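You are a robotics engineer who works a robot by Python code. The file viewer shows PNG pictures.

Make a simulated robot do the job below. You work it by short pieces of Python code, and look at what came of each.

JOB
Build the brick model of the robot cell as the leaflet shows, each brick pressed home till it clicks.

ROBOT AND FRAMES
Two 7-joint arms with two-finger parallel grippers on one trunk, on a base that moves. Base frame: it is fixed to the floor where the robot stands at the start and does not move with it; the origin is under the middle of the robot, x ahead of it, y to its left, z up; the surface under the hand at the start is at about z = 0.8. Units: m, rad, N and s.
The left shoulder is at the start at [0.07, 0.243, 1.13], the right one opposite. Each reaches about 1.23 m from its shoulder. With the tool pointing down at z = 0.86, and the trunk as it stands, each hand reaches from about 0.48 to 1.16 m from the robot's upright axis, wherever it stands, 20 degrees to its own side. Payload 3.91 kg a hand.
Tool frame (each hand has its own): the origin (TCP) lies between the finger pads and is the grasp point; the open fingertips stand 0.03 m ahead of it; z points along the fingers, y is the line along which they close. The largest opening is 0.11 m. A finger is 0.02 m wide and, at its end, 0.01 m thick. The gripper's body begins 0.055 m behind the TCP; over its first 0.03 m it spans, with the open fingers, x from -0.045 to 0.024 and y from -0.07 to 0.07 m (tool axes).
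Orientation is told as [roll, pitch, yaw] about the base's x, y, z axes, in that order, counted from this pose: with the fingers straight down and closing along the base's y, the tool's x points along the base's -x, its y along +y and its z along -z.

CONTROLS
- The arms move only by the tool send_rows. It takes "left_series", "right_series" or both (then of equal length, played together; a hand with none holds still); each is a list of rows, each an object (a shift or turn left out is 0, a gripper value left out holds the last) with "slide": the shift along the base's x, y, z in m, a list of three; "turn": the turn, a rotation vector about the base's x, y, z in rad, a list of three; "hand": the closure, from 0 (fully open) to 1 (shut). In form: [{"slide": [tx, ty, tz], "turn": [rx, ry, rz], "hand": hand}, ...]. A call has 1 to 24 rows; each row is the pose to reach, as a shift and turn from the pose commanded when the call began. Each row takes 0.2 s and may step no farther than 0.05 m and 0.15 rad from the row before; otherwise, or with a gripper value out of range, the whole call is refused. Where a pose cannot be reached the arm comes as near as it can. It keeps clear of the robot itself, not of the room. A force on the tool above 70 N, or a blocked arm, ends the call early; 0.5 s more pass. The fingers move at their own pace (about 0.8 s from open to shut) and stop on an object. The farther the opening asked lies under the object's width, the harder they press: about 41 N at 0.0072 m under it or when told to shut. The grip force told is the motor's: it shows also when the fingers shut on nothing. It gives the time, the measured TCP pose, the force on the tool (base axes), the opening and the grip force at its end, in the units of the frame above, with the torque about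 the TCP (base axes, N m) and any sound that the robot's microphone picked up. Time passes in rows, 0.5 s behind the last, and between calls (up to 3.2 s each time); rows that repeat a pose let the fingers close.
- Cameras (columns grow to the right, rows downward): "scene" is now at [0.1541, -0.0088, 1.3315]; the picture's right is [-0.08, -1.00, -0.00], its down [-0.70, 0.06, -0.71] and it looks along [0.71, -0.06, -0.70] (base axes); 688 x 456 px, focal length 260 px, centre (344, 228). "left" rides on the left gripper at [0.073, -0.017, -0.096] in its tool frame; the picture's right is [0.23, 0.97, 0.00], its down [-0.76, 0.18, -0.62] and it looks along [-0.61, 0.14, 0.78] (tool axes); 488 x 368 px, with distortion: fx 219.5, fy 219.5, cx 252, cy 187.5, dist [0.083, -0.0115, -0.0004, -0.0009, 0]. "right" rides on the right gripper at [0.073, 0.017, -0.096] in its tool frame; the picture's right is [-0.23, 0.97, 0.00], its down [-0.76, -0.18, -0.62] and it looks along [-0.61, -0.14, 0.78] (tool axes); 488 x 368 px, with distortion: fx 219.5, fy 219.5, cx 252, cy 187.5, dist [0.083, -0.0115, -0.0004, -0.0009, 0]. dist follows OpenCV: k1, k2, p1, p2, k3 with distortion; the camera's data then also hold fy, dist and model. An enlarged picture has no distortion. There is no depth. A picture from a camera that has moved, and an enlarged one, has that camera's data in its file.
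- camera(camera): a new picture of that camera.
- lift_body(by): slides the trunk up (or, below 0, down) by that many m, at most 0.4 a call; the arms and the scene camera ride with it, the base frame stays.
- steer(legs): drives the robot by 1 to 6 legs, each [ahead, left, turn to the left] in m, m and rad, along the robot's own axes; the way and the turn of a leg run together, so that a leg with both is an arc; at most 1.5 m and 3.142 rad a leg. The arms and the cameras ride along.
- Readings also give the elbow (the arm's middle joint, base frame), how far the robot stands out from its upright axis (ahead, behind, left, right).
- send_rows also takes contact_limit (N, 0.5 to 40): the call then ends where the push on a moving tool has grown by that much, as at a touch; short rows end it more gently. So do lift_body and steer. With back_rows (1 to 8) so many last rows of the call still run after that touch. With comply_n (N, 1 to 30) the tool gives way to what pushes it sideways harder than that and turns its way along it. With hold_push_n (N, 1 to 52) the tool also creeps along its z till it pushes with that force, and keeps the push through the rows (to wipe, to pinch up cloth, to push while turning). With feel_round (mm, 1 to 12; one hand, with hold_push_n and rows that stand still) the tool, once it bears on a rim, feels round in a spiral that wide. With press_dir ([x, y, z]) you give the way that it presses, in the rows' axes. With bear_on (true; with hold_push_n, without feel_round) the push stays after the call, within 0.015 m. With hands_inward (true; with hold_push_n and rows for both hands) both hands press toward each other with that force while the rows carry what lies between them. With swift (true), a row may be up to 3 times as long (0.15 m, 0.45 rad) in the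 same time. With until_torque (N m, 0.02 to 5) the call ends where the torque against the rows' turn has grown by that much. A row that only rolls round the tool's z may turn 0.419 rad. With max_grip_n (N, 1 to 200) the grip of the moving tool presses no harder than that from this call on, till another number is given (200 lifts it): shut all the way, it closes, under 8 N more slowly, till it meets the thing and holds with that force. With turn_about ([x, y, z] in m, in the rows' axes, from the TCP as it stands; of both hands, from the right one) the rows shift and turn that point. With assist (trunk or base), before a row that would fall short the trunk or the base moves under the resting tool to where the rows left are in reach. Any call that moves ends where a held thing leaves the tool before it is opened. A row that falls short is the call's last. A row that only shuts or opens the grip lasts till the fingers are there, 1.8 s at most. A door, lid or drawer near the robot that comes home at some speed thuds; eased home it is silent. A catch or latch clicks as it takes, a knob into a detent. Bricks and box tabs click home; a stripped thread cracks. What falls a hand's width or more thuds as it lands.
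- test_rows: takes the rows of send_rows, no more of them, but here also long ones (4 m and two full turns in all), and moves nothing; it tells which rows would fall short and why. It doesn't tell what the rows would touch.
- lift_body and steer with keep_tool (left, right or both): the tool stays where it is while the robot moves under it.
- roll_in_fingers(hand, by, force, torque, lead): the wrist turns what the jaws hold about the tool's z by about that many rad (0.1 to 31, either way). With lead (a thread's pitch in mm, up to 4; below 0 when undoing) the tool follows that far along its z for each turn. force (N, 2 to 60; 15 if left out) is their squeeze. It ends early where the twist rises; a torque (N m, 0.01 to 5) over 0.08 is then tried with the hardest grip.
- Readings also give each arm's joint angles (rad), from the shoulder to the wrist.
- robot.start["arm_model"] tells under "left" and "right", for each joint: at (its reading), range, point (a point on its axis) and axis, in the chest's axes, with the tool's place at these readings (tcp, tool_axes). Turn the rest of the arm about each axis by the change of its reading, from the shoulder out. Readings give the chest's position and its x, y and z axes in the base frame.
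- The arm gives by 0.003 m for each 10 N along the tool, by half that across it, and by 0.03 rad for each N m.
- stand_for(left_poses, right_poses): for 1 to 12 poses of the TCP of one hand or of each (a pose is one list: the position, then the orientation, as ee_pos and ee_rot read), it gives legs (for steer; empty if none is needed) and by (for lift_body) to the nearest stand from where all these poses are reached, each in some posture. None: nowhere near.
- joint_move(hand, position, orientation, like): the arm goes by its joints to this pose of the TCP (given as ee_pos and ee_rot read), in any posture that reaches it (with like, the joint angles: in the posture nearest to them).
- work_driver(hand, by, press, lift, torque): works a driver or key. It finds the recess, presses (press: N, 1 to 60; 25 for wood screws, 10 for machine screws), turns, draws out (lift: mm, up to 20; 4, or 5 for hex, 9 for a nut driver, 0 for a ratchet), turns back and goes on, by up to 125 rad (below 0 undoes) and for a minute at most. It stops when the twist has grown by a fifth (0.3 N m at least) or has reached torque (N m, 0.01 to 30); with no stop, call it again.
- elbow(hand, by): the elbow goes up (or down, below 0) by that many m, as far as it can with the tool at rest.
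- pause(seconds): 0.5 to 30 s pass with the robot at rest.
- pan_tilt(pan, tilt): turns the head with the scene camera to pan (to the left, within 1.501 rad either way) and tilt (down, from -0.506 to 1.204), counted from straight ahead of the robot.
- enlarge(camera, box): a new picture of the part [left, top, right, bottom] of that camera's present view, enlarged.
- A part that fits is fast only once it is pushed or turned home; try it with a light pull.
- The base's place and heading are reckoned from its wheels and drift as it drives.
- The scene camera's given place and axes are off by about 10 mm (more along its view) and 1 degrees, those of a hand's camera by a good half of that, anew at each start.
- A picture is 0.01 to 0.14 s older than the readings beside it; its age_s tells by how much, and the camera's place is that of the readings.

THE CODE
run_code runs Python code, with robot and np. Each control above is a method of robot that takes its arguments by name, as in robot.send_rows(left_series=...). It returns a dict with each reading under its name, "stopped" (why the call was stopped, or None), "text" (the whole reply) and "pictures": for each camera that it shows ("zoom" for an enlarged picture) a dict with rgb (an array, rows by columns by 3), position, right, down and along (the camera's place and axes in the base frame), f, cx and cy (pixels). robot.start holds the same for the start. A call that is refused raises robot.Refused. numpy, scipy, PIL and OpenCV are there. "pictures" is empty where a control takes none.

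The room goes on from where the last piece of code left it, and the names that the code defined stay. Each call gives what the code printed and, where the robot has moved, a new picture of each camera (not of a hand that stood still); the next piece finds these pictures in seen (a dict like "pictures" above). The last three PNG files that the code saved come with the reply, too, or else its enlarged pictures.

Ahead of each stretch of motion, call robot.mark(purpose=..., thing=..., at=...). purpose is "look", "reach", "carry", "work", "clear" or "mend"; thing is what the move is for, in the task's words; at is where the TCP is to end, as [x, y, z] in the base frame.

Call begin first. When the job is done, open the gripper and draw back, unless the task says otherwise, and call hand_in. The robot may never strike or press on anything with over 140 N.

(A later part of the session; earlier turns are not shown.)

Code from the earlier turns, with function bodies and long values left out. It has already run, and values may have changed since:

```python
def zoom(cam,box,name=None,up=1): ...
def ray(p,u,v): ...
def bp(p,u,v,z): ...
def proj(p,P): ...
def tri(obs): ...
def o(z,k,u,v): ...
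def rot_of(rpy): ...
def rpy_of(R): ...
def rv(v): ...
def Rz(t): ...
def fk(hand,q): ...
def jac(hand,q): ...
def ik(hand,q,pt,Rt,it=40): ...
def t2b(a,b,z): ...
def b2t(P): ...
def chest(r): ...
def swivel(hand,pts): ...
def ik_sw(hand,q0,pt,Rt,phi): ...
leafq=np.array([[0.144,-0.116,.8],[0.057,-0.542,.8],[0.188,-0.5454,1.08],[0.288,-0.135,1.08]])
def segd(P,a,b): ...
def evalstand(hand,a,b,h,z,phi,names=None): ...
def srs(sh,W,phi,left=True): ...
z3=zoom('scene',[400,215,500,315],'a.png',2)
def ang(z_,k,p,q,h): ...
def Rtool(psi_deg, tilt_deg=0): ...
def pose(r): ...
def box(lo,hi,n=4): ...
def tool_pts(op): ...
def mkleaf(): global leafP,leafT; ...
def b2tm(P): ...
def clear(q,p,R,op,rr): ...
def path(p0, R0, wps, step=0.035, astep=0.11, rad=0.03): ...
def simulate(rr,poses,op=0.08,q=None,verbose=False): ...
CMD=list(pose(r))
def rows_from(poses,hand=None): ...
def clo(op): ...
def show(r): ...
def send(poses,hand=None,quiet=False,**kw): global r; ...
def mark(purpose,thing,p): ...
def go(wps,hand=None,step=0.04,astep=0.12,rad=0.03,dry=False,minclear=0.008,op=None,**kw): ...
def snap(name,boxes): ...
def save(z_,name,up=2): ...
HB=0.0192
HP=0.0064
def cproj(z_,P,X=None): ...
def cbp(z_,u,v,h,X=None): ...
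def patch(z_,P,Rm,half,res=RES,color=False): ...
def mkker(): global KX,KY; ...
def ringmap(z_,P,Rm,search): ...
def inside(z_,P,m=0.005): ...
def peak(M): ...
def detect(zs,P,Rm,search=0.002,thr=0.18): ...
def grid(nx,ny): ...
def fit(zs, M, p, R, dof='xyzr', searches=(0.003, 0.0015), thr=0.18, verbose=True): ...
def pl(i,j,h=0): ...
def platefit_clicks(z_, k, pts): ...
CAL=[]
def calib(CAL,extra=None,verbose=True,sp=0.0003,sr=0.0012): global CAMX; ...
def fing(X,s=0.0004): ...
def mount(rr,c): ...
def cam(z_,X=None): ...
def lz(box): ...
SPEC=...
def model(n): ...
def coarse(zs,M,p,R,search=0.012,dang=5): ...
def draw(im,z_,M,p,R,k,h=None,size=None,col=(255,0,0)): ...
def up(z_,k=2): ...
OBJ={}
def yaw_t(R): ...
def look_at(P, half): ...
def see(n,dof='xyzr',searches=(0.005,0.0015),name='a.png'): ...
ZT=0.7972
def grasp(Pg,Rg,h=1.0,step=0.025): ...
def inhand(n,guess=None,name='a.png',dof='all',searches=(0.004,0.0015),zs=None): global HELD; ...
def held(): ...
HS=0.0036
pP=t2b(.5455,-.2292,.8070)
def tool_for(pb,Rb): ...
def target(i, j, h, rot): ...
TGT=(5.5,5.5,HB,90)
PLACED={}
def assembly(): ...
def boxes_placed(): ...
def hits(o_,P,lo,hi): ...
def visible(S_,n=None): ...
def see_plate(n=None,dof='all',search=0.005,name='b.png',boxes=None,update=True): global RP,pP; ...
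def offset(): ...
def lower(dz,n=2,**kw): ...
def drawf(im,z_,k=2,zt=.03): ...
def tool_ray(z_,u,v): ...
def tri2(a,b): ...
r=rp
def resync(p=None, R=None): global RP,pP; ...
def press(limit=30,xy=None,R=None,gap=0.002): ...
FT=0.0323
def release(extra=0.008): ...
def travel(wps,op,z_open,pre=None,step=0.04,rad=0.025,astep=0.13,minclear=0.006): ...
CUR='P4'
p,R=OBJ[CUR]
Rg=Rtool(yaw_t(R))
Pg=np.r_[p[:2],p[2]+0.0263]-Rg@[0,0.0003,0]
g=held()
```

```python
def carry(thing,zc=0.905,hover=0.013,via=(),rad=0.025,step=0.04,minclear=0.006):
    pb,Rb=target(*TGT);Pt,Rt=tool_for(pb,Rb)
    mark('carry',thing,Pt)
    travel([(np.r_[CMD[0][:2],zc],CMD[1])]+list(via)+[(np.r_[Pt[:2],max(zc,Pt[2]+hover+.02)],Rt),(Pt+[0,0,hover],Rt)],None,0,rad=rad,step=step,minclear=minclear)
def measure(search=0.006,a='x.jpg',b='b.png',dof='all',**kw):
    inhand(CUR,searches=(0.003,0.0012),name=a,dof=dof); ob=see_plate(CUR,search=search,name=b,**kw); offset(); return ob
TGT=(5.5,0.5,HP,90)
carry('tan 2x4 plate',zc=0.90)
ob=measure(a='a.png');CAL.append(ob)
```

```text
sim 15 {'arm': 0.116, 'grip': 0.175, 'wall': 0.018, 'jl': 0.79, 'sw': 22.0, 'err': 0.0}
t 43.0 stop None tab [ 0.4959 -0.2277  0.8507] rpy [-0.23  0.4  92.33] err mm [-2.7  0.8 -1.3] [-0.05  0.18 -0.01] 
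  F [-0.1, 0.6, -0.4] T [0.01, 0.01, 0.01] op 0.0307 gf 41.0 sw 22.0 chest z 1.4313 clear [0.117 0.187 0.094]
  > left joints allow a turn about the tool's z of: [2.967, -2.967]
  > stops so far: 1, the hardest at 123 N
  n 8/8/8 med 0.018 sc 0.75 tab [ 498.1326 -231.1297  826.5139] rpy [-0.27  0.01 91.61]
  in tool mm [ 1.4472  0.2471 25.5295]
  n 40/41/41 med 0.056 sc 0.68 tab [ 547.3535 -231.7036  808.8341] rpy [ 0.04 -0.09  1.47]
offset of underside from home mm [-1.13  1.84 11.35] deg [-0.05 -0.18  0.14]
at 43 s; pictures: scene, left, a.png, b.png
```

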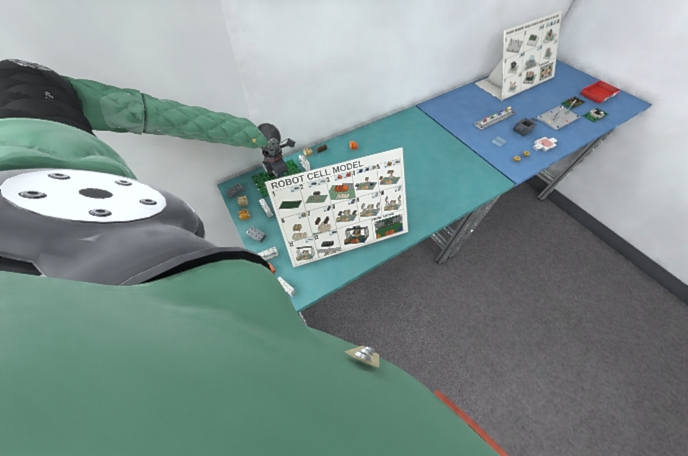

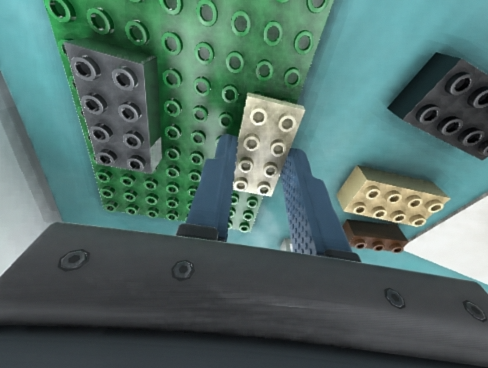

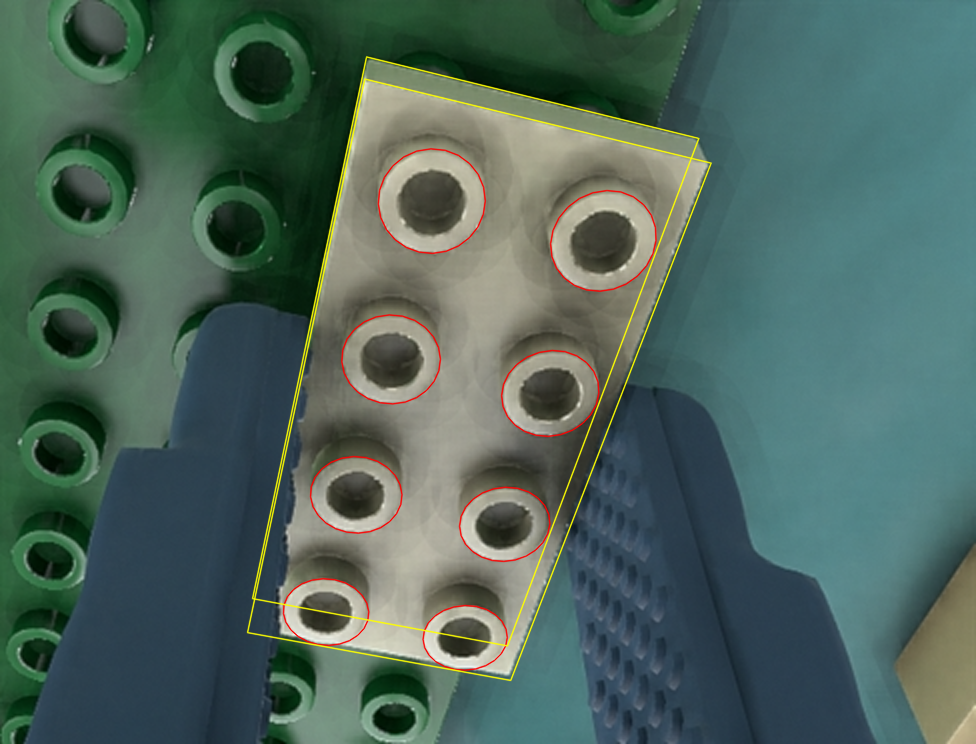

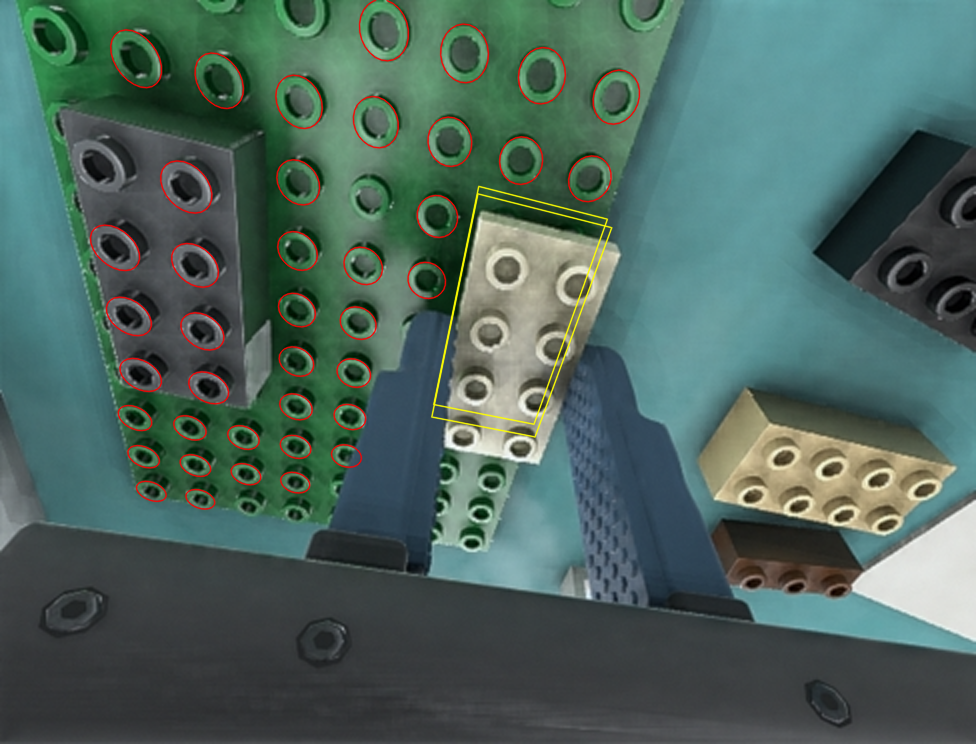

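```python
lower(0.0055)
ob=measure(search=0.003)
```

```text
t 44.4 stop None tab [ 0.4986 -0.2308  0.8454] rpy [-0.23  0.4  92.33] err mm [-1.   0.2 -0.8] [-0.03 -0.01  0.12] 
  F [0.2, 1.0, 0.0] T [0.01, -0.03, -0.02] op 0.0307 gf 41.2 sw 22.0 chest z 1.4314 clear [0.118 0.193 0.092]
  > left joints allow a turn about the tool's z of: [2.967, -2.967]
  > stops so far: 1, the hardest at 123 N
  n 8/8/8 med 0.020 sc 0.76 tab [ 499.3484 -232.8859  820.5716] rpy [-0.16 -0.13 91.45]
  in tool mm [ 1.3903  0.2566 25.6178]
  n 37/37/37 med 0.065 sc 0.68 tab [ 547.3177 -231.3371  808.5388] rpy [0.09 0.14 1.35]
offset of underside from home mm [ 0.03 -0.39  5.52] deg [ 0.04 -0.3   0.09]
at 44 s; pictures: scene, left, b.png
```

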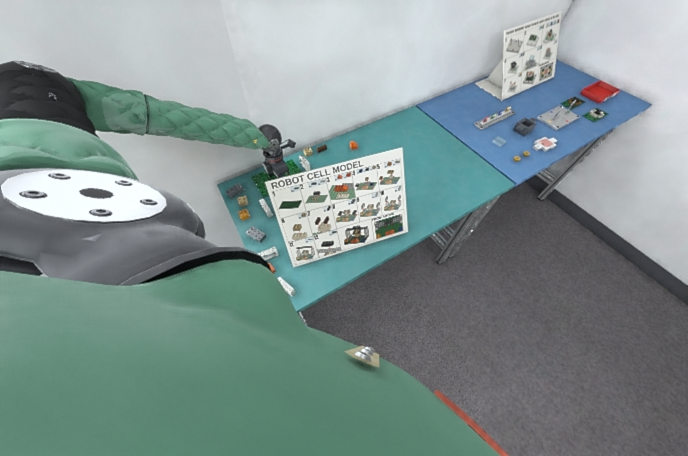

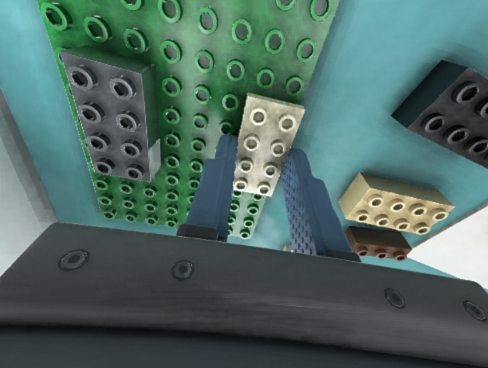

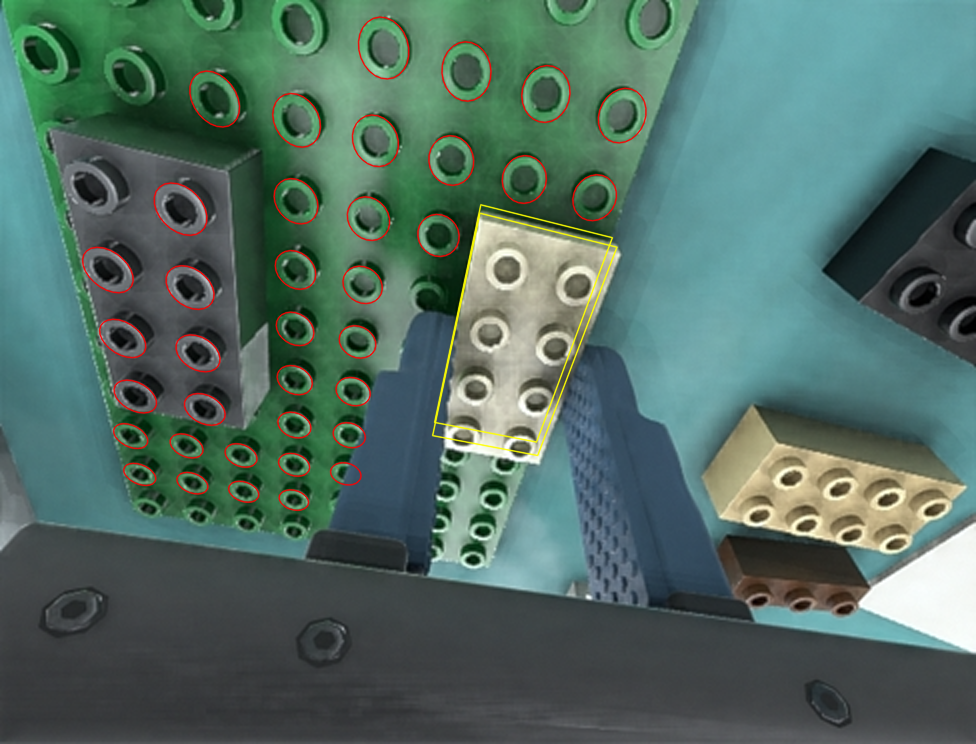

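```python
def home(thing,limit=28,**kw):
    pb,Rb=target(*TGT);Pt,Rt=tool_for(pb,Rb)
    mark('work',thing,Pt)
    press(limit,xy=Pt[:2],R=Rt,gap=max(0,CMD[0][2]-Pt[2]))
    return measure(search=0.004,**kw)
home('tan 2x4 plate',25);
```

```text
t 46.0 stop stopped in row 5 (left hand): the force on the tool changed by as much as was asked; the commanded pose now lies on the row's line, as far along as the tool got tab [ 0.5004 -0.2317  0.8396] rpy [-0.11  0.06 92.45] err mm [ 1.1 -0.5 10.4] [ 0.39 -0.04  0.33] 
  F [0.3, 0.3, 0.6] T [0.13, -0.09, -0.05] op 0.0307 gf 41.1 sw 22.0 chest z 1.4297 clear [0.12  0.197 0.09 ]
  > left joints allow a turn about the tool's z of: [2.967, -2.967]
  > stops so far: 1, the hardest at 123 N
  > stopped in row 5 (left hand): the force on the tool changed by as much as was asked; the commanded pose now lies on the row's line, as far along as the tool got
  n 8/8/8 med 0.020 sc 0.75 tab [ 499.3204 -232.4465  813.625 ] rpy [-0.11 -0.11 91.63]
  in tool mm [ 1.3552  0.2823 25.4855]
  n 34/35/35 med 0.079 sc 0.69 tab [ 547.383  -231.2402  806.5812] rpy [-0.27  0.31  1.53]
offset of underside from home mm [-0.04  0.12  0.39] deg [ 0.38 -0.42  0.09]
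at 46 s; pictures: scene, left, b.png
```

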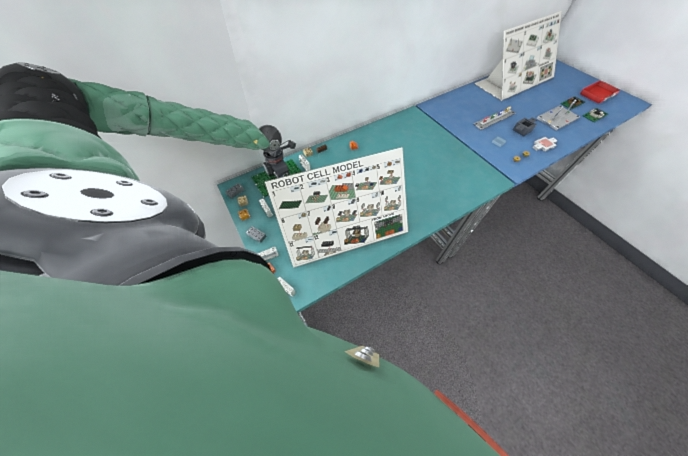

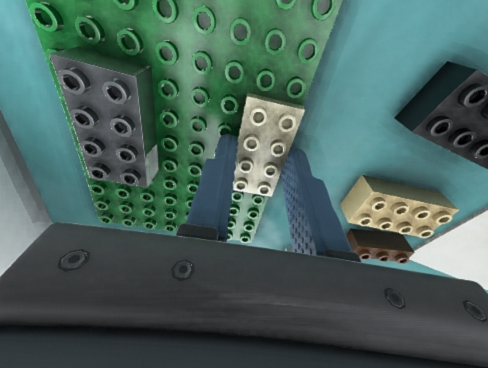

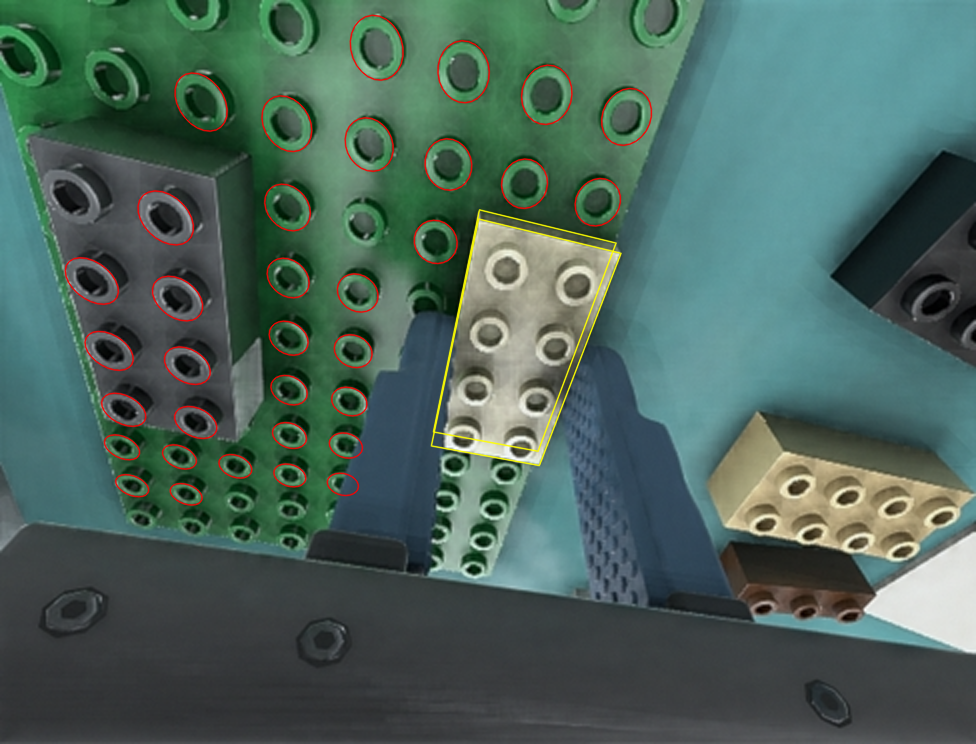

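```python
g=held();p0,R0=CMD[0].copy(),CMD[1].copy()
mark('work','tan 2x4 plate',p0+[0,0,.0068])
send([(p0+[0,0,.0008],R0)]*2,[None,clo(.037)],quiet=True)
Pc=np.r_[g[0][:2],p0[2]+.0105]
send([(p0+[0,0,.0105],R0),(Pc,R0),(Pc,R0),(Pc,R0)],[None,None,None,clo(.008)])
ob=see_plate(None,search=0.004,name='b.png')
pb,Rb=target(*TGT);print('studs top in tool',CMD[1].T@(pb-CMD[0])*1e3)
```

```text
t 48.1 stop None tab [ 0.4999 -0.231   0.8519] rpy [-0.11  0.23 92.39] err mm [0.  1.6 2.3] [ 0.23 -0.11  0.27] 
  F [-0.4, 0.3, 0.3] T [-0.02, -0.02, -0.02] op 0.0075 gf 0.0 sw 22.0 chest z 1.4303 clear [0.121 0.191 0.09 ]
  > left_mean force: [-0.12, -0.09, 0.41]
  > left joints allow a turn about the tool's z of: [2.967, -2.967]
  > stops so far: 1, the hardest at 123 N
  n 46/46/48 med 0.041 sc 0.70 tab [ 546.4795 -231.1919  806.1171] rpy [-0.07  0.29  1.59]
studs top in tool [-0.22    0.743  36.8425]
at 48 s; pictures: scene, left, b.png
```

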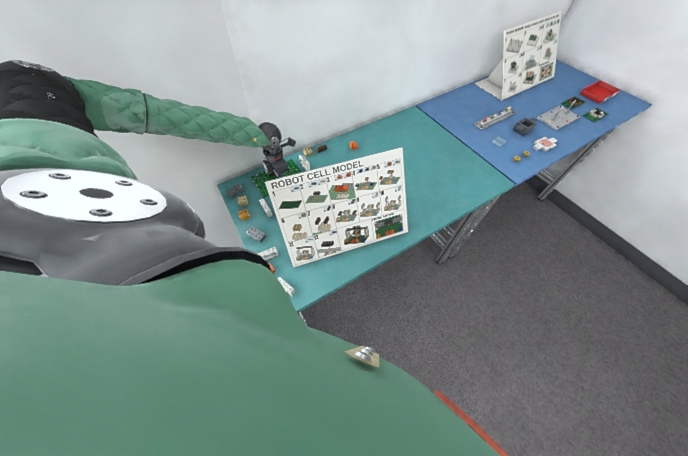

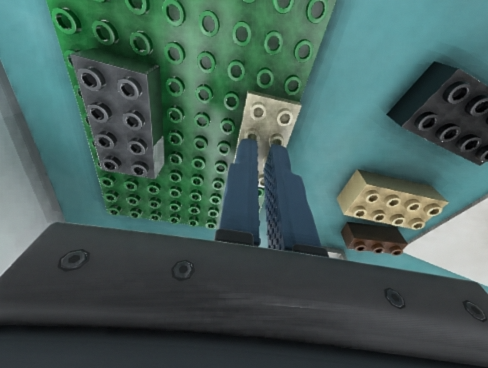

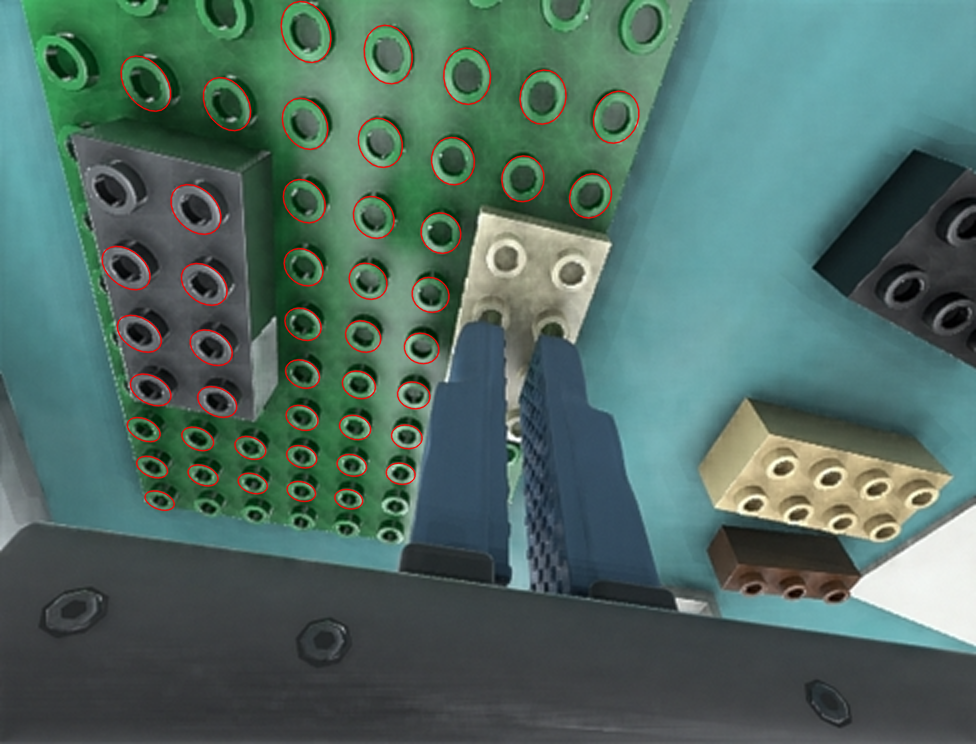

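```python
press(25,gap=0.0045)
ob=see_plate(None,search=0.004,name='b.png')
pb,Rb=target(*TGT);print('studs top in tool',CMD[1].T@(pb-CMD[0])*1e3)
```

```text
t 49.9 stop stopped in row 5 (left hand): the force on the tool changed by as much as was asked; the commanded pose now lies on the row's line, as far along as the tool got tab [ 0.5002 -0.2329  0.8475] rpy [-0.11  0.23 92.39] err mm [ 0.9 -0.1 13.9] [ 0.23 -0.11  0.27] 
  F [0.9, -0.8, 3.6] T [0.03, -0.02, 0.02] op 0.0075 gf 0.0 sw 22.0 chest z 1.4301 clear [0.12  0.194 0.09 ]
  > left joints allow a turn about the tool's z of: [2.967, -2.967]
  > heard: click
  > stops so far: 1, the hardest at 123 N
  > stopped in row 5 (left hand): the force on the tool changed by as much as was asked; the commanded pose now lies on the row's line, as far along as the tool got
  n 44/44/48 med 0.056 sc 0.70 tab [ 546.0628 -230.0642  807.9564] rpy [-0.03  0.3   1.59]
studs top in tool [-1.3297  1.1224 32.3868]
at 50 s; pictures: scene, left, b.png
```

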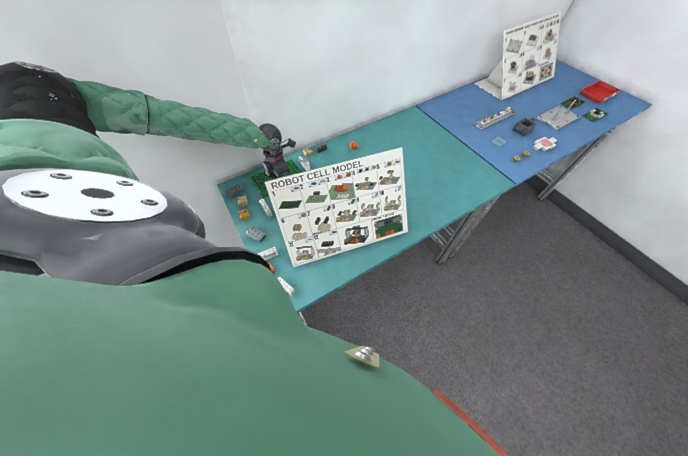

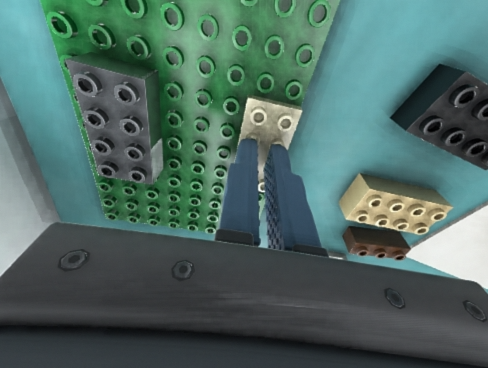

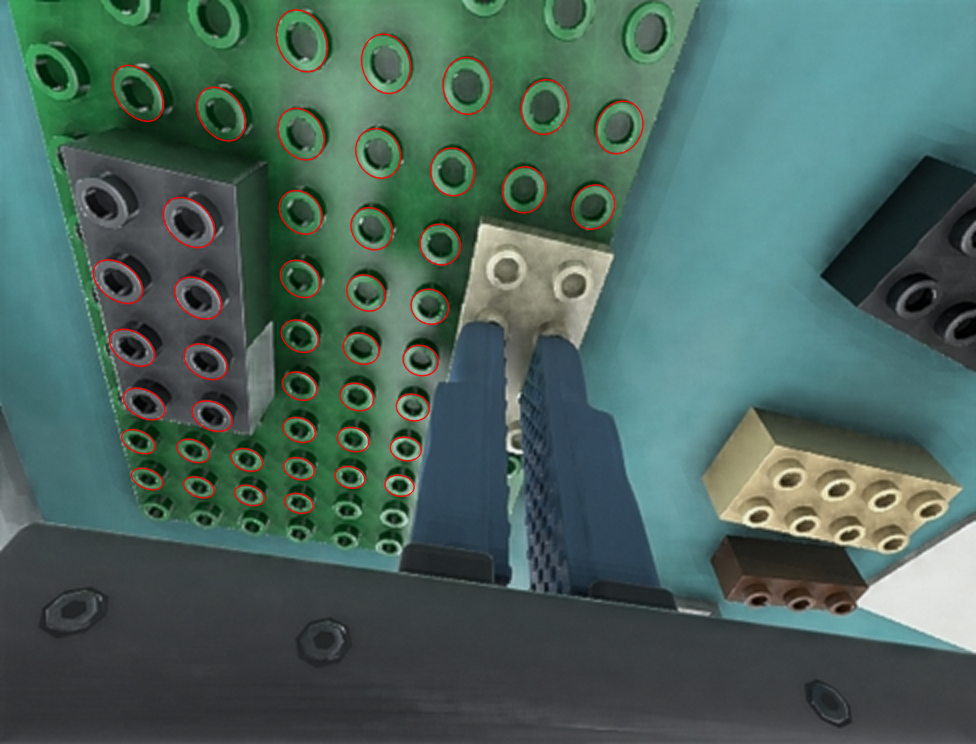

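```python
PLACED['P4']=TGT
off=[b2t(OBJ[n][0])-b2t(bp(z3,u/2,w/2,.8225)) for n,u,w in[('G2',474,143),('B1',790,100)]];print(off)
for n,(u,w,h) in dict(W2=(481,357,.842),O=(402,490,.8225),W3=(473,724,.842)).items():
    P=b2t(bp(z3,u/2,w/2,h))+off[0]; OBJ[n][0]=t2b(P[0],P[1],ZT+SPEC[n][2]+HS);print(n,P)
print('leaf',b2t(bp(z3,602/2,636/2,.8))+off[0],b2t(bp(z3,728/2,211/2,.8))+off[0])
leafq[0]=[.1425,-.108,.8];leafq[3]=[.295,-.140,1.075];mkleaf()
CUR='O';p,R=OBJ[CUR];Rg=Rtool(yaw_t(R));Pg=np.r_[p[:2],p[2]+0.016]
wps=[(np.r_[CMD[0][:2],.91],CMD[1]),(t2b(.40,-.03,.94),Rtool(40)),(t2b(.26,.01,.95),Rg),(t2b(b2t(p)[0],-.01,.93),Rg)]
pp=path(*CMD,wps,step=.04,astep=.13,rad=.04);simulate(r,pp+path(*pp[-1],[(Pg+[0,0,.03],Rg),(Pg,Rg)]),op=.046,verbose=True)
```

```text
[array([-0.0055,  0.0075, -0.0025]), array([-0.0071,  0.0093, -0.0025])]
W2 [ 0.2218 -0.0558  0.8395]
O [ 0.1729 -0.0362  0.82  ]
W3 [ 0.0851 -0.0621  0.8395]
leaf [ 0.1441 -0.1141  0.7975] [ 0.3325 -0.1554  0.7975]
[ 0.4993 -0.2324  0.8694] [ 0.122  0.179  0.091  0.833 21.1    0.   ]
[ 0.4945 -0.2226  0.9041] [ 0.127  0.159  0.096  0.768 20.442  0.   ]
[ 0.4814 -0.1958  0.9154] [ 0.124  0.142  0.104  0.702 22.179  0.   ]
[ 0.4681 -0.1688  0.9194] [ 0.121  0.125  0.113  0.647 24.354  0.   ]
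[ 0.4548 -0.1417  0.9234] [ 0.109  0.104  0.124  0.595 26.635  0.   ]
[ 0.4415 -0.1146  0.9275] [ 0.1    0.094  0.135  0.546 29.038  0.   ]
[ 0.4282 -0.0876  0.9315] [ 0.096  0.078  0.147  0.5   31.575  0.   ]
[ 0.415  -0.0605  0.9355] [ 0.098  0.054  0.161  0.456 34.264  0.   ]
[ 0.397  -0.037   0.9392] [ 0.101  0.05   0.18   0.408 36.82   0.   ]
[ 0.3688 -0.0213  0.9422] [ 0.097  0.037  0.193  0.346 38.88   0.   ]
[ 0.3336 -0.011   0.9447] [ 0.093  0.044  0.196  0.274 40.598  0.   ]
[ 0.2981 -0.0009  0.9473] [ 0.098  0.072  0.199  0.206 42.44   0.   ]
[0.2613 0.005  0.9472] [ 0.106  0.075  0.197  0.142 43.942  0.   ]
[0.2245 0.0018 0.9418] [ 0.112  0.076  0.19   0.09  44.255  0.   ]
[ 0.189  -0.0063  0.9337] [ 0.12   0.074  0.179  0.051 43.647  0.   ]
[ 0.1729 -0.01    0.93  ] [ 0.125  0.073  0.174  0.035 43.268  0.   ]
[ 0.1729 -0.0173  0.9121] [ 0.112  0.062  0.167  0.066 42.786  0.   ]
[ 0.1729 -0.0291  0.882 ] [ 0.092  0.044  0.158  0.119 42.047  0.   ]
[ 0.1729 -0.0362  0.8505] [ 0.074  0.03   0.152  0.175 42.183  0.   ]
[ 0.1729 -0.0362  0.836 ] [ 0.068  0.027  0.15   0.201 42.841  0.   ]
at 50 s; pictures: none, as the robot has not moved
```

```python
mark('reach','orange 2x2 brick',Pg)
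travel([(np.r_[CMD[0][:2],.90],CMD[1]),(t2b(.40,-.025,.91),Rtool(35)),(t2b(.27,-.005,.91),Rg),(t2b(b2t(p)[0]+.01,-.022,.905),Rg),(Pg+[0,0,.045],Rg)],0.046,0.87,rad=.03)
see(CUR,searches=(0.008,0.0015));see('W2',searches=(0.008,0.0015),name='b.png')
```

```text
sim 16 {'arm': 0.079, 'grip': 0.037, 'wall': 0.091, 'jl': 0.11, 'sw': 41.0, 'err': 0.0}
t 53.7 stop None tab [ 0.1712 -0.0349  0.8817] rpy [-0.17 -0.06 12.58] err mm [-2.1  0.6  0.7] [-0.11 -0.14  0.08] 
  F [0.6, -0.4, 0.1] T [-0.01, 0.01, 0.0] op 0.0463 gf 0.0 sw 41.0 chest z 1.4324 clear [0.091 0.04  0.156]
  > left joints allow a turn about the tool's z of: [2.269, -3.491]
  > stops so far: 1, the hardest at 123 N
  n 4/4/4 med 0.008 sc 0.75 tab [178.2704 -35.8082 820.8997] rpy [ 0.    0.   11.18]
  n 3/3/4 med 0.022 sc 0.59 tab [226.0701 -55.6921 840.1692] rpy [ 0.   0.  84.5]
at 54 s; pictures: scene, left, a.png, b.png
```

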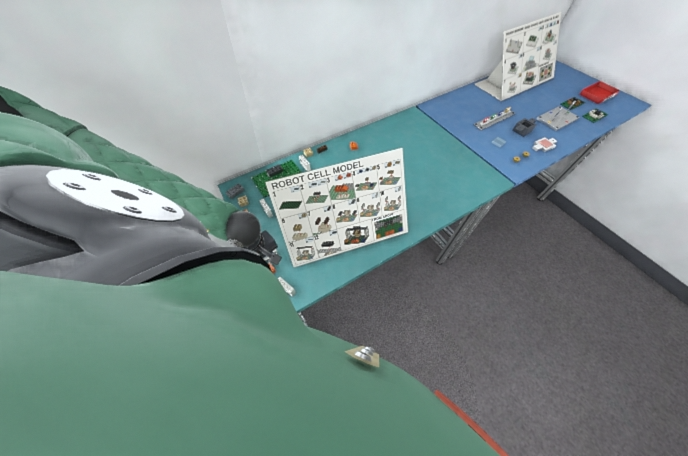

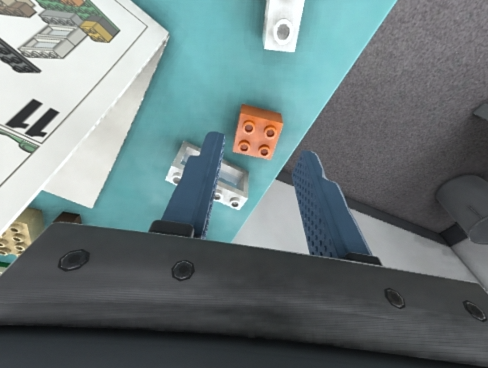

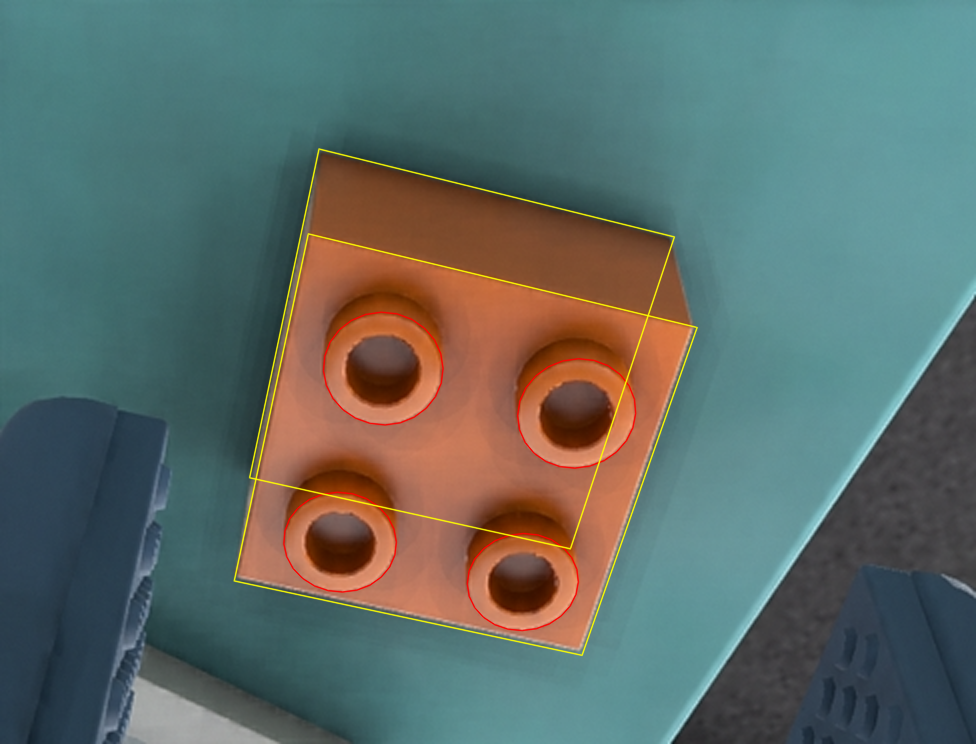

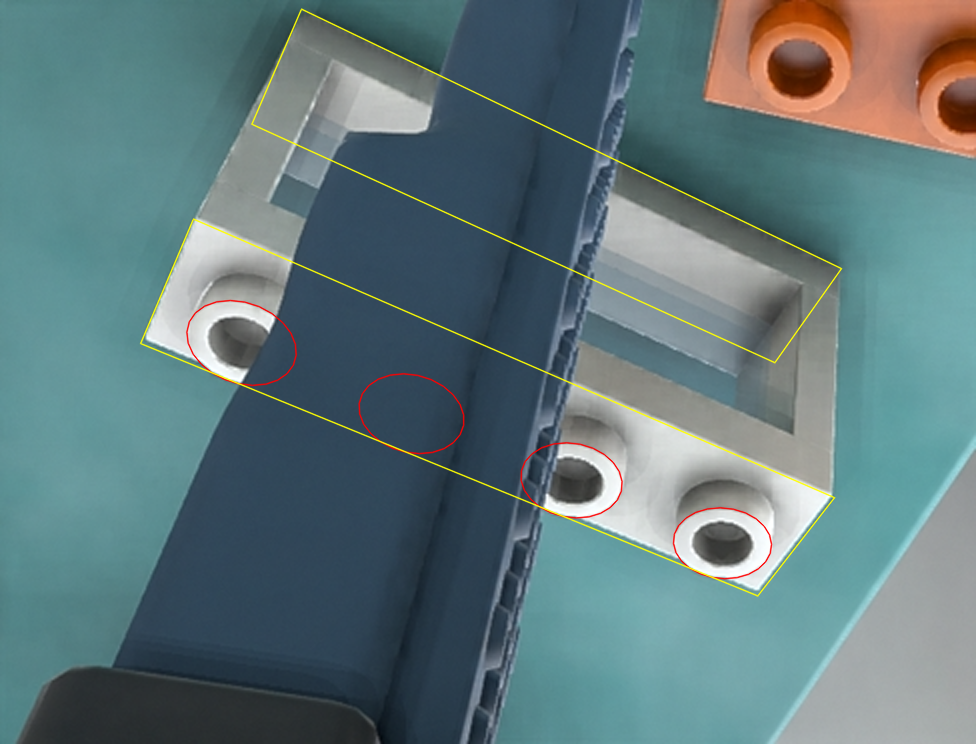

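```python
zf=lz([0,0,488,368]); zc_=lz([130,5,210,66]); save(zc_,'c.png',1)
see('W3',searches=(0.008,0.0015),dof='xy',name='x.jpg')
def pick(thing,dpsi=0,gz=0.017,tilt=0,shift=(0,0),a='x.jpg',dof='all'):
    p,R=OBJ[CUR];Rg=Rtool(yaw_t(R)+dpsi,tilt)
    # the tips' middle stands where it would with the tool upright
    tip=p+R@[shift[0],shift[1],0]+[0,0,gz-FT]
    Pg=tip-Rg@[0,0.0003,FT]
    mark('reach',thing,Pg)
    pp=path(CMD[0],CMD[1],[(np.r_[Pg[:2],max(Pg[2]+.012,CMD[0][2]-.015)],Rg),(Pg,Rg)],step=0.022,rad=0.004)
    q,o_=simulate(r,pp,op=r['left_opening']); assert min(o_['arm'],o_['grip'],o_['wall'])>-0.004,o_
    send(pp+[pp[-1]]*2,[None]*(len(pp)+1)+[1.0])
    inhand(CUR,guess=OBJ[CUR],name=a,dof=dof)
pick('orange 2x2 brick')
assert 0.029<r['left_opening']<0.033 and HELD[0][2]>0.0145
TGT=(4.5,0.5,HP+HB,0)
carry('orange 2x2 brick',zc=0.91,via=[(t2b(.27,-.005,.91),CMD[1]),(t2b(.40,-.03,.91),Rtool(6))],rad=.03)
measure();
```

```text
n 1/1/4 med 0.000 sc 0.84 tab [ 91.1779 -60.0155 839.2   ] rpy [ 0.   0.  16.8]
t 56.1 stop None tab [ 0.1779 -0.0343  0.8371] rpy [ 0.06  0.11 11.2 ] err mm [-1.   1.5 -0.8] [-0.01  0.13  0.02] 
  F [0.1, 0.6, 5.1] T [-0.07, 0.05, -0.04] op 0.0303 gf 40.6 sw 43.0 chest z 1.4318 clear [0.069 0.029 0.153]
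  > left_mean force: [-0.01, 0.03, 1.12]
  > left joints allow a turn about the tool's z of: [2.269, -3.665]
  > stops so far: 1, the hardest at 123 N
  n 4/4/4 med 0.016 sc 0.64 tab [176.8887 -36.2827 821.8766] rpy [ 0.34 -0.19 11.47]
  in tool mm [ 1.4475  0.1024 16.0231]
sim 15 {'arm': 0.076, 'grip': 0.032, 'wall': 0.091, 'jl': 0.11, 'sw': 22.0, 'err': 0.0}
t 59.6 stop None tab [ 0.4986 -0.2156  0.86  ] rpy [-0.23  0.34  1.69] err mm [-0.7 -0.5 -2.8] [ 0.19 -0.08  0.39] 
  F [0.8, 0.1, -0.4] T [0.0, 0.01, -0.04] op 0.0303 gf 41.5 sw 22.0 chest z 1.4325 clear [0.12  0.147 0.092]
  > left joints allow a turn about the tool's z of: [1.222, -4.538]
  > stops so far: 1, the hardest at 123 N
  n 4/4/4 med 0.001 sc 0.71 tab [ 497.9707 -215.2822  846.4129] rpy [-0.77  0.08  1.05]
  in tool mm [ 1.243   0.1987 16.4044]
  n 40/40/41 med 0.045 sc 0.75 tab [ 547.3813 -229.8232  811.386 ] rpy [-0.17  0.1   1.51]
offset of underside from home mm [-1.07 -0.5   9.39] deg [-0.6  -0.02 -0.46]
at 60 s; pictures: scene, left, c.png, b.png
```

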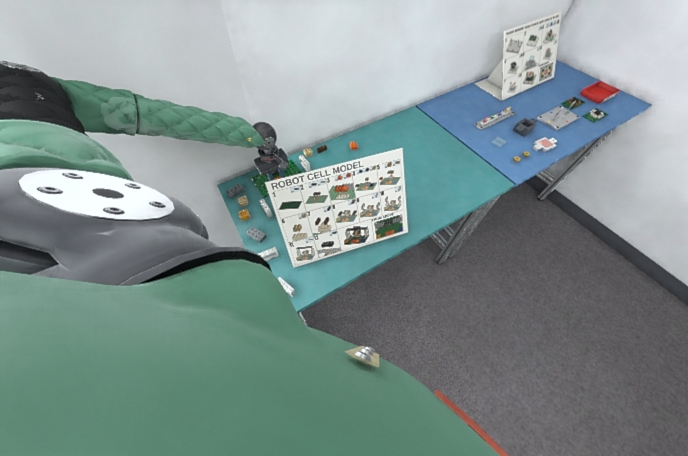

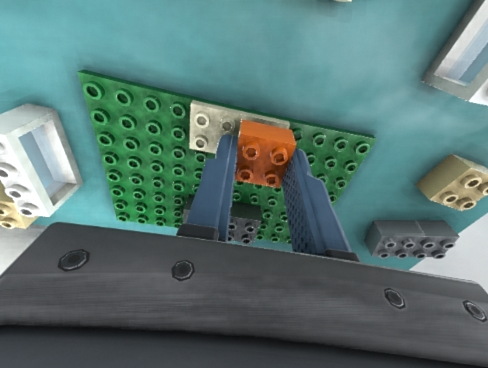

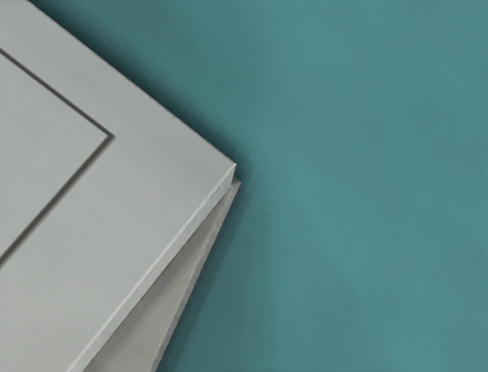

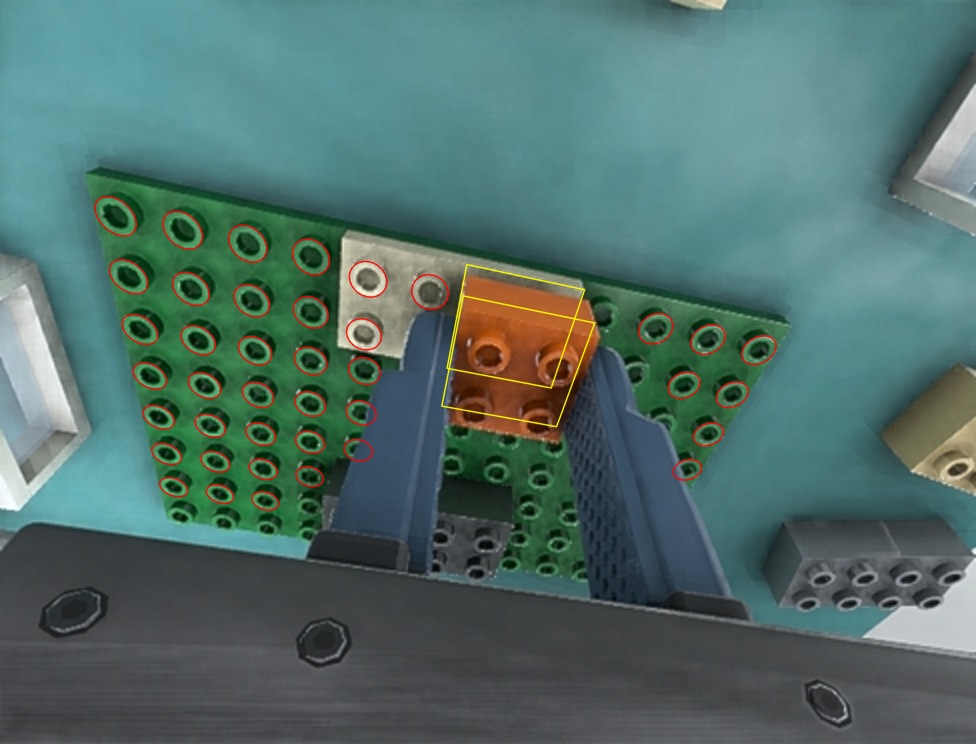

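```python
print('leaf corner',b2t(cbp(zc_,240,182,ZT+.001)))
def level():
    global HELD
    p,R=held(); HELD=(HELD[0],CMD[1].T@Rz(np.arctan2(R[1,0],R[0,0])))
def DOF(): return 'all' if len(model(CUR))>=8 else 'xyzr'
def measure(search=0.006,a='x.jpg',b='b.png',**kw):
    inhand(CUR,searches=(0.003,0.0012),name=a,dof=DOF()); ob=see_plate(CUR,search=search,name=b,**kw); return offset()
def rez():
    global pP
    dz=0.807-pP[2]; pP=pP+[0,0,dz]; CMD[0]=CMD[0]+[0,0,dz]
def settle(thing,limit=25,tol=0.0007,**kw):
    lower(0.0055); d,a=measure(0.003,**kw)
    if np.hypot(*d[:2])>tol:
        lower(min(0.0048,max(d[2]-0.0003,0.0045)),n=1); d,a=measure(0.003,**kw)
    if np.hypot(*d[:2])>tol*1.3: print('NOT ALIGNED');return
    home(thing,limit,**kw)
    if 'click' in r['text']: PLACED[CUR]=TGT; rez(); print('HOME',CUR)
level();measure(0.002,b='x.jpg')
settle('orange 2x2 brick',22)
```

```text
leaf corner [ 0.1476 -0.1111  0.7982]
  n 4/4/4 med 0.050 sc 0.71 tab [ 498.0594 -215.2616  846.272 ] rpy [0.   0.   1.23]
  in tool mm [ 1.1526  0.2182 16.5444]
  n 39/39/39 med 0.040 sc 0.76 tab [ 547.3792 -229.8242  811.3889] rpy [-0.16  0.1   1.51]
offset of underside from home mm [-0.94 -0.18  9.24] deg [ 0.16 -0.1  -0.29]
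t 60.6 stop None tab [ 0.5009 -0.2154  0.8553] rpy [-0.57  0.57  1.75] err mm [ 0.6 -0.1 -3.8] [-0.03 -0.03  0.16] 
  F [-0.4, 1.1, -0.7] T [0.0, 0.0, -0.01] op 0.0303 gf 40.8 sw 22.0 chest z 1.4325 clear [0.122 0.151 0.09 ]
  > left joints allow a turn about the tool's z of: [1.222, -4.538]
  > stops so far: 1, the hardest at 123 N
  n 4/4/4 med 0.049 sc 0.71 tab [ 499.0639 -215.004   842.4557] rpy [-0.16  0.1   1.5 ]
  in tool mm [ 1.1043  0.2358 16.6155]
  n 40/40/40 med 0.049 sc 0.75 tab [ 547.5946 -229.3541  810.6147] rpy [ 0.06 -0.1   1.78]
offset of underside from home mm [-0.09 -0.2   6.31] deg [-0.23  0.2  -0.28]
t 62.4 stop stopped in row 5 (left hand): the force on the tool changed by as much as was asked; the commanded pose now lies on the row's line, as far along as the tool got tab [ 0.5015 -0.2153  0.8494] rpy [-0.17  0.29  2.15] err mm [1.3 0.1 7.2] [ 0.17 -0.04  0.28] 
  F [0.4, -1.2, 3.3] T [0.05, -0.03, -0.01] op 0.0303 gf 40.6 sw 23.0 chest z 1.4281 clear [0.121 0.155 0.089]
  > left joints allow a turn about the tool's z of: [1.222, -4.538]
  > heard: click
  > stops so far: 1, the hardest at 123 N
  > stopped in row 5 (left hand): the force on the tool changed by as much as was asked; the commanded pose now lies on the row's line, as far along as the tool got
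  n 4/4/4 med 0.044 sc 0.72 tab [ 499.0544 -214.8841  832.3354] rpy [ 0.06 -0.1   1.82]
  in tool mm [ 1.1268  0.2386 16.5716]
  n 36/36/36 med 0.039 sc 0.75 tab [ 547.4778 -229.592   806.766 ] rpy [-0.17 -0.03  1.71]
offset of underside from home mm [0.08 0.16 0.04] deg [ 0.24 -0.07  0.11]
HOME O
at 62 s; pictures: scene, left, b.png
```

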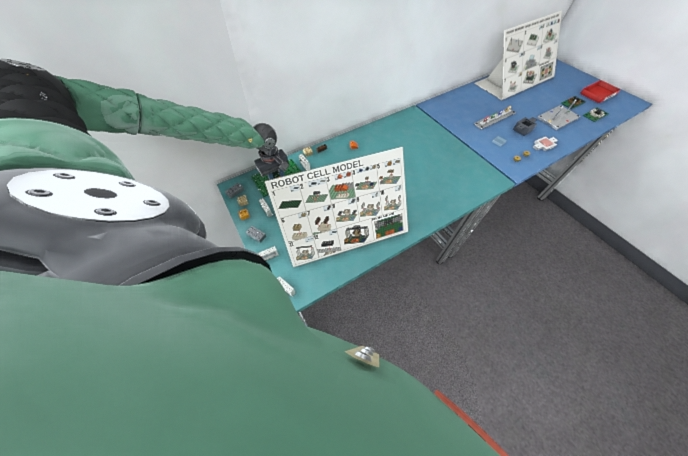

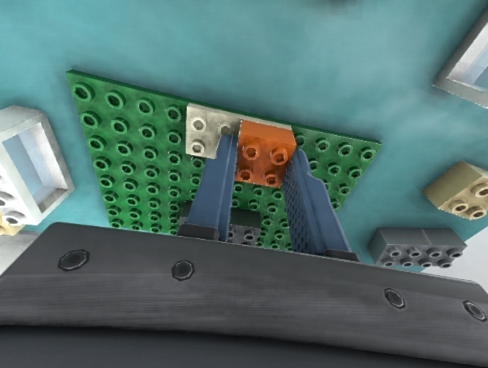

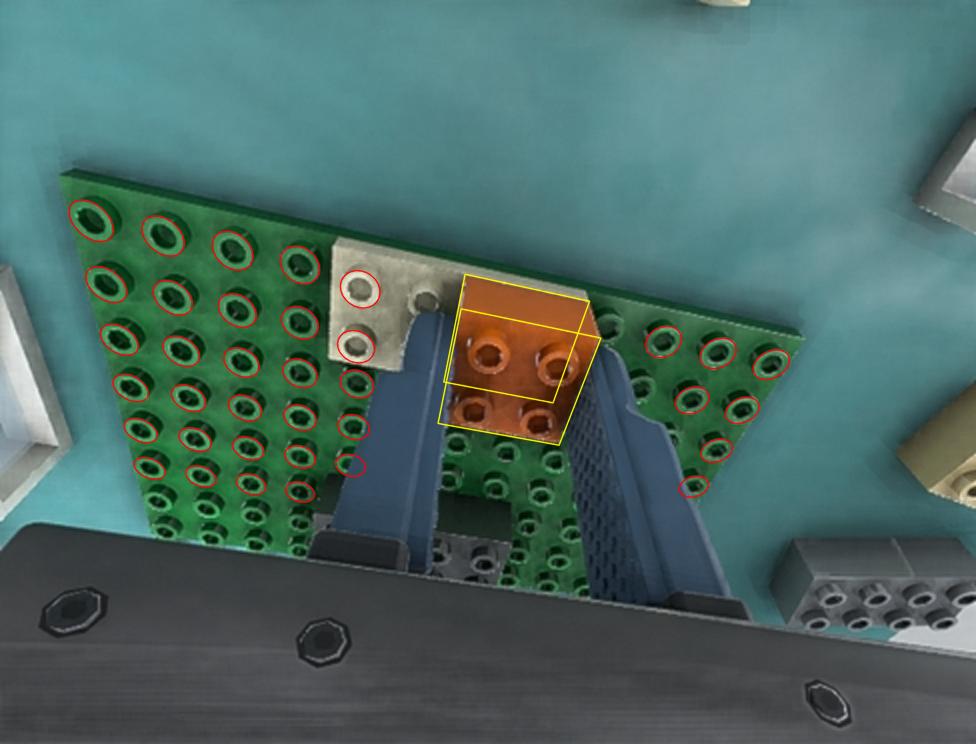

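```python
def fetch(n,thing,prev,dpsi,op,zc=0.905,via=(),hover=0.012,tilt=0,zo=None,rad=0.025,extra=0.008,minclear=0.006,searches=(0.006,0.0015)):
    global CUR
    mark('clear',prev,CMD[0]+[0,0,.04])
    ps,hs=release(extra); send(ps,hs,quiet=True)
    assert not r['stopped']
    CUR=n;p,R=OBJ[n];p=np.r_[p[:2],ZT+SPEC[n][2]+HS];OBJ[n][0]=p
    Rg=Rtool(yaw_t(R)+dpsi,tilt);Ph=p+[0,0,hover]-Rg@[0,0,FT]
    mark('reach',thing,Ph-[0,0,hover+.015])
    zo=CMD[0][2]+0.022 if zo is None else zo
    travel([(np.r_[CMD[0][:2],max(zc,CMD[0][2]+.035)],CMD[1])]+list(via)+[(np.r_[Ph[:2],max(zc,Ph[2]+.02)],Rg),(Ph,Rg)],op,zo,rad=rad,minclear=minclear)
    see(n,searches=searches)
fetch('SL','orange slope brick','orange 2x2 brick',90,0.046)
```

```text
sim 13 {'arm': 0.084, 'grip': 0.137, 'wall': 0.038, 'jl': 0.72, 'sw': -4.0, 'err': 0.0}
t 67.0 stop None tab [ 0.5416 -0.6007  0.8634] rpy [-0.17 -0.4  67.58] err mm [ 1.4 -0.6 -0.9] [ 0.4  -0.18 -0.09] 
  F [0.3, 1.5, 0.5] T [-0.02, 0.01, -0.03] op 0.0463 gf 0.0 sw -4.0 chest z 1.4303 clear [0.086 0.307 0.037]
  > left joints allow a turn about the tool's z of: [2.269, -3.665]
  > stops so far: 1, the hardest at 123 N
  n 2/2/2 med 0.000 sc 0.58 tab [ 538.2824 -598.7874  821.2474] rpy [  0.     0.   -22.42]
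at 67 s; pictures: scene, left, a.png
```

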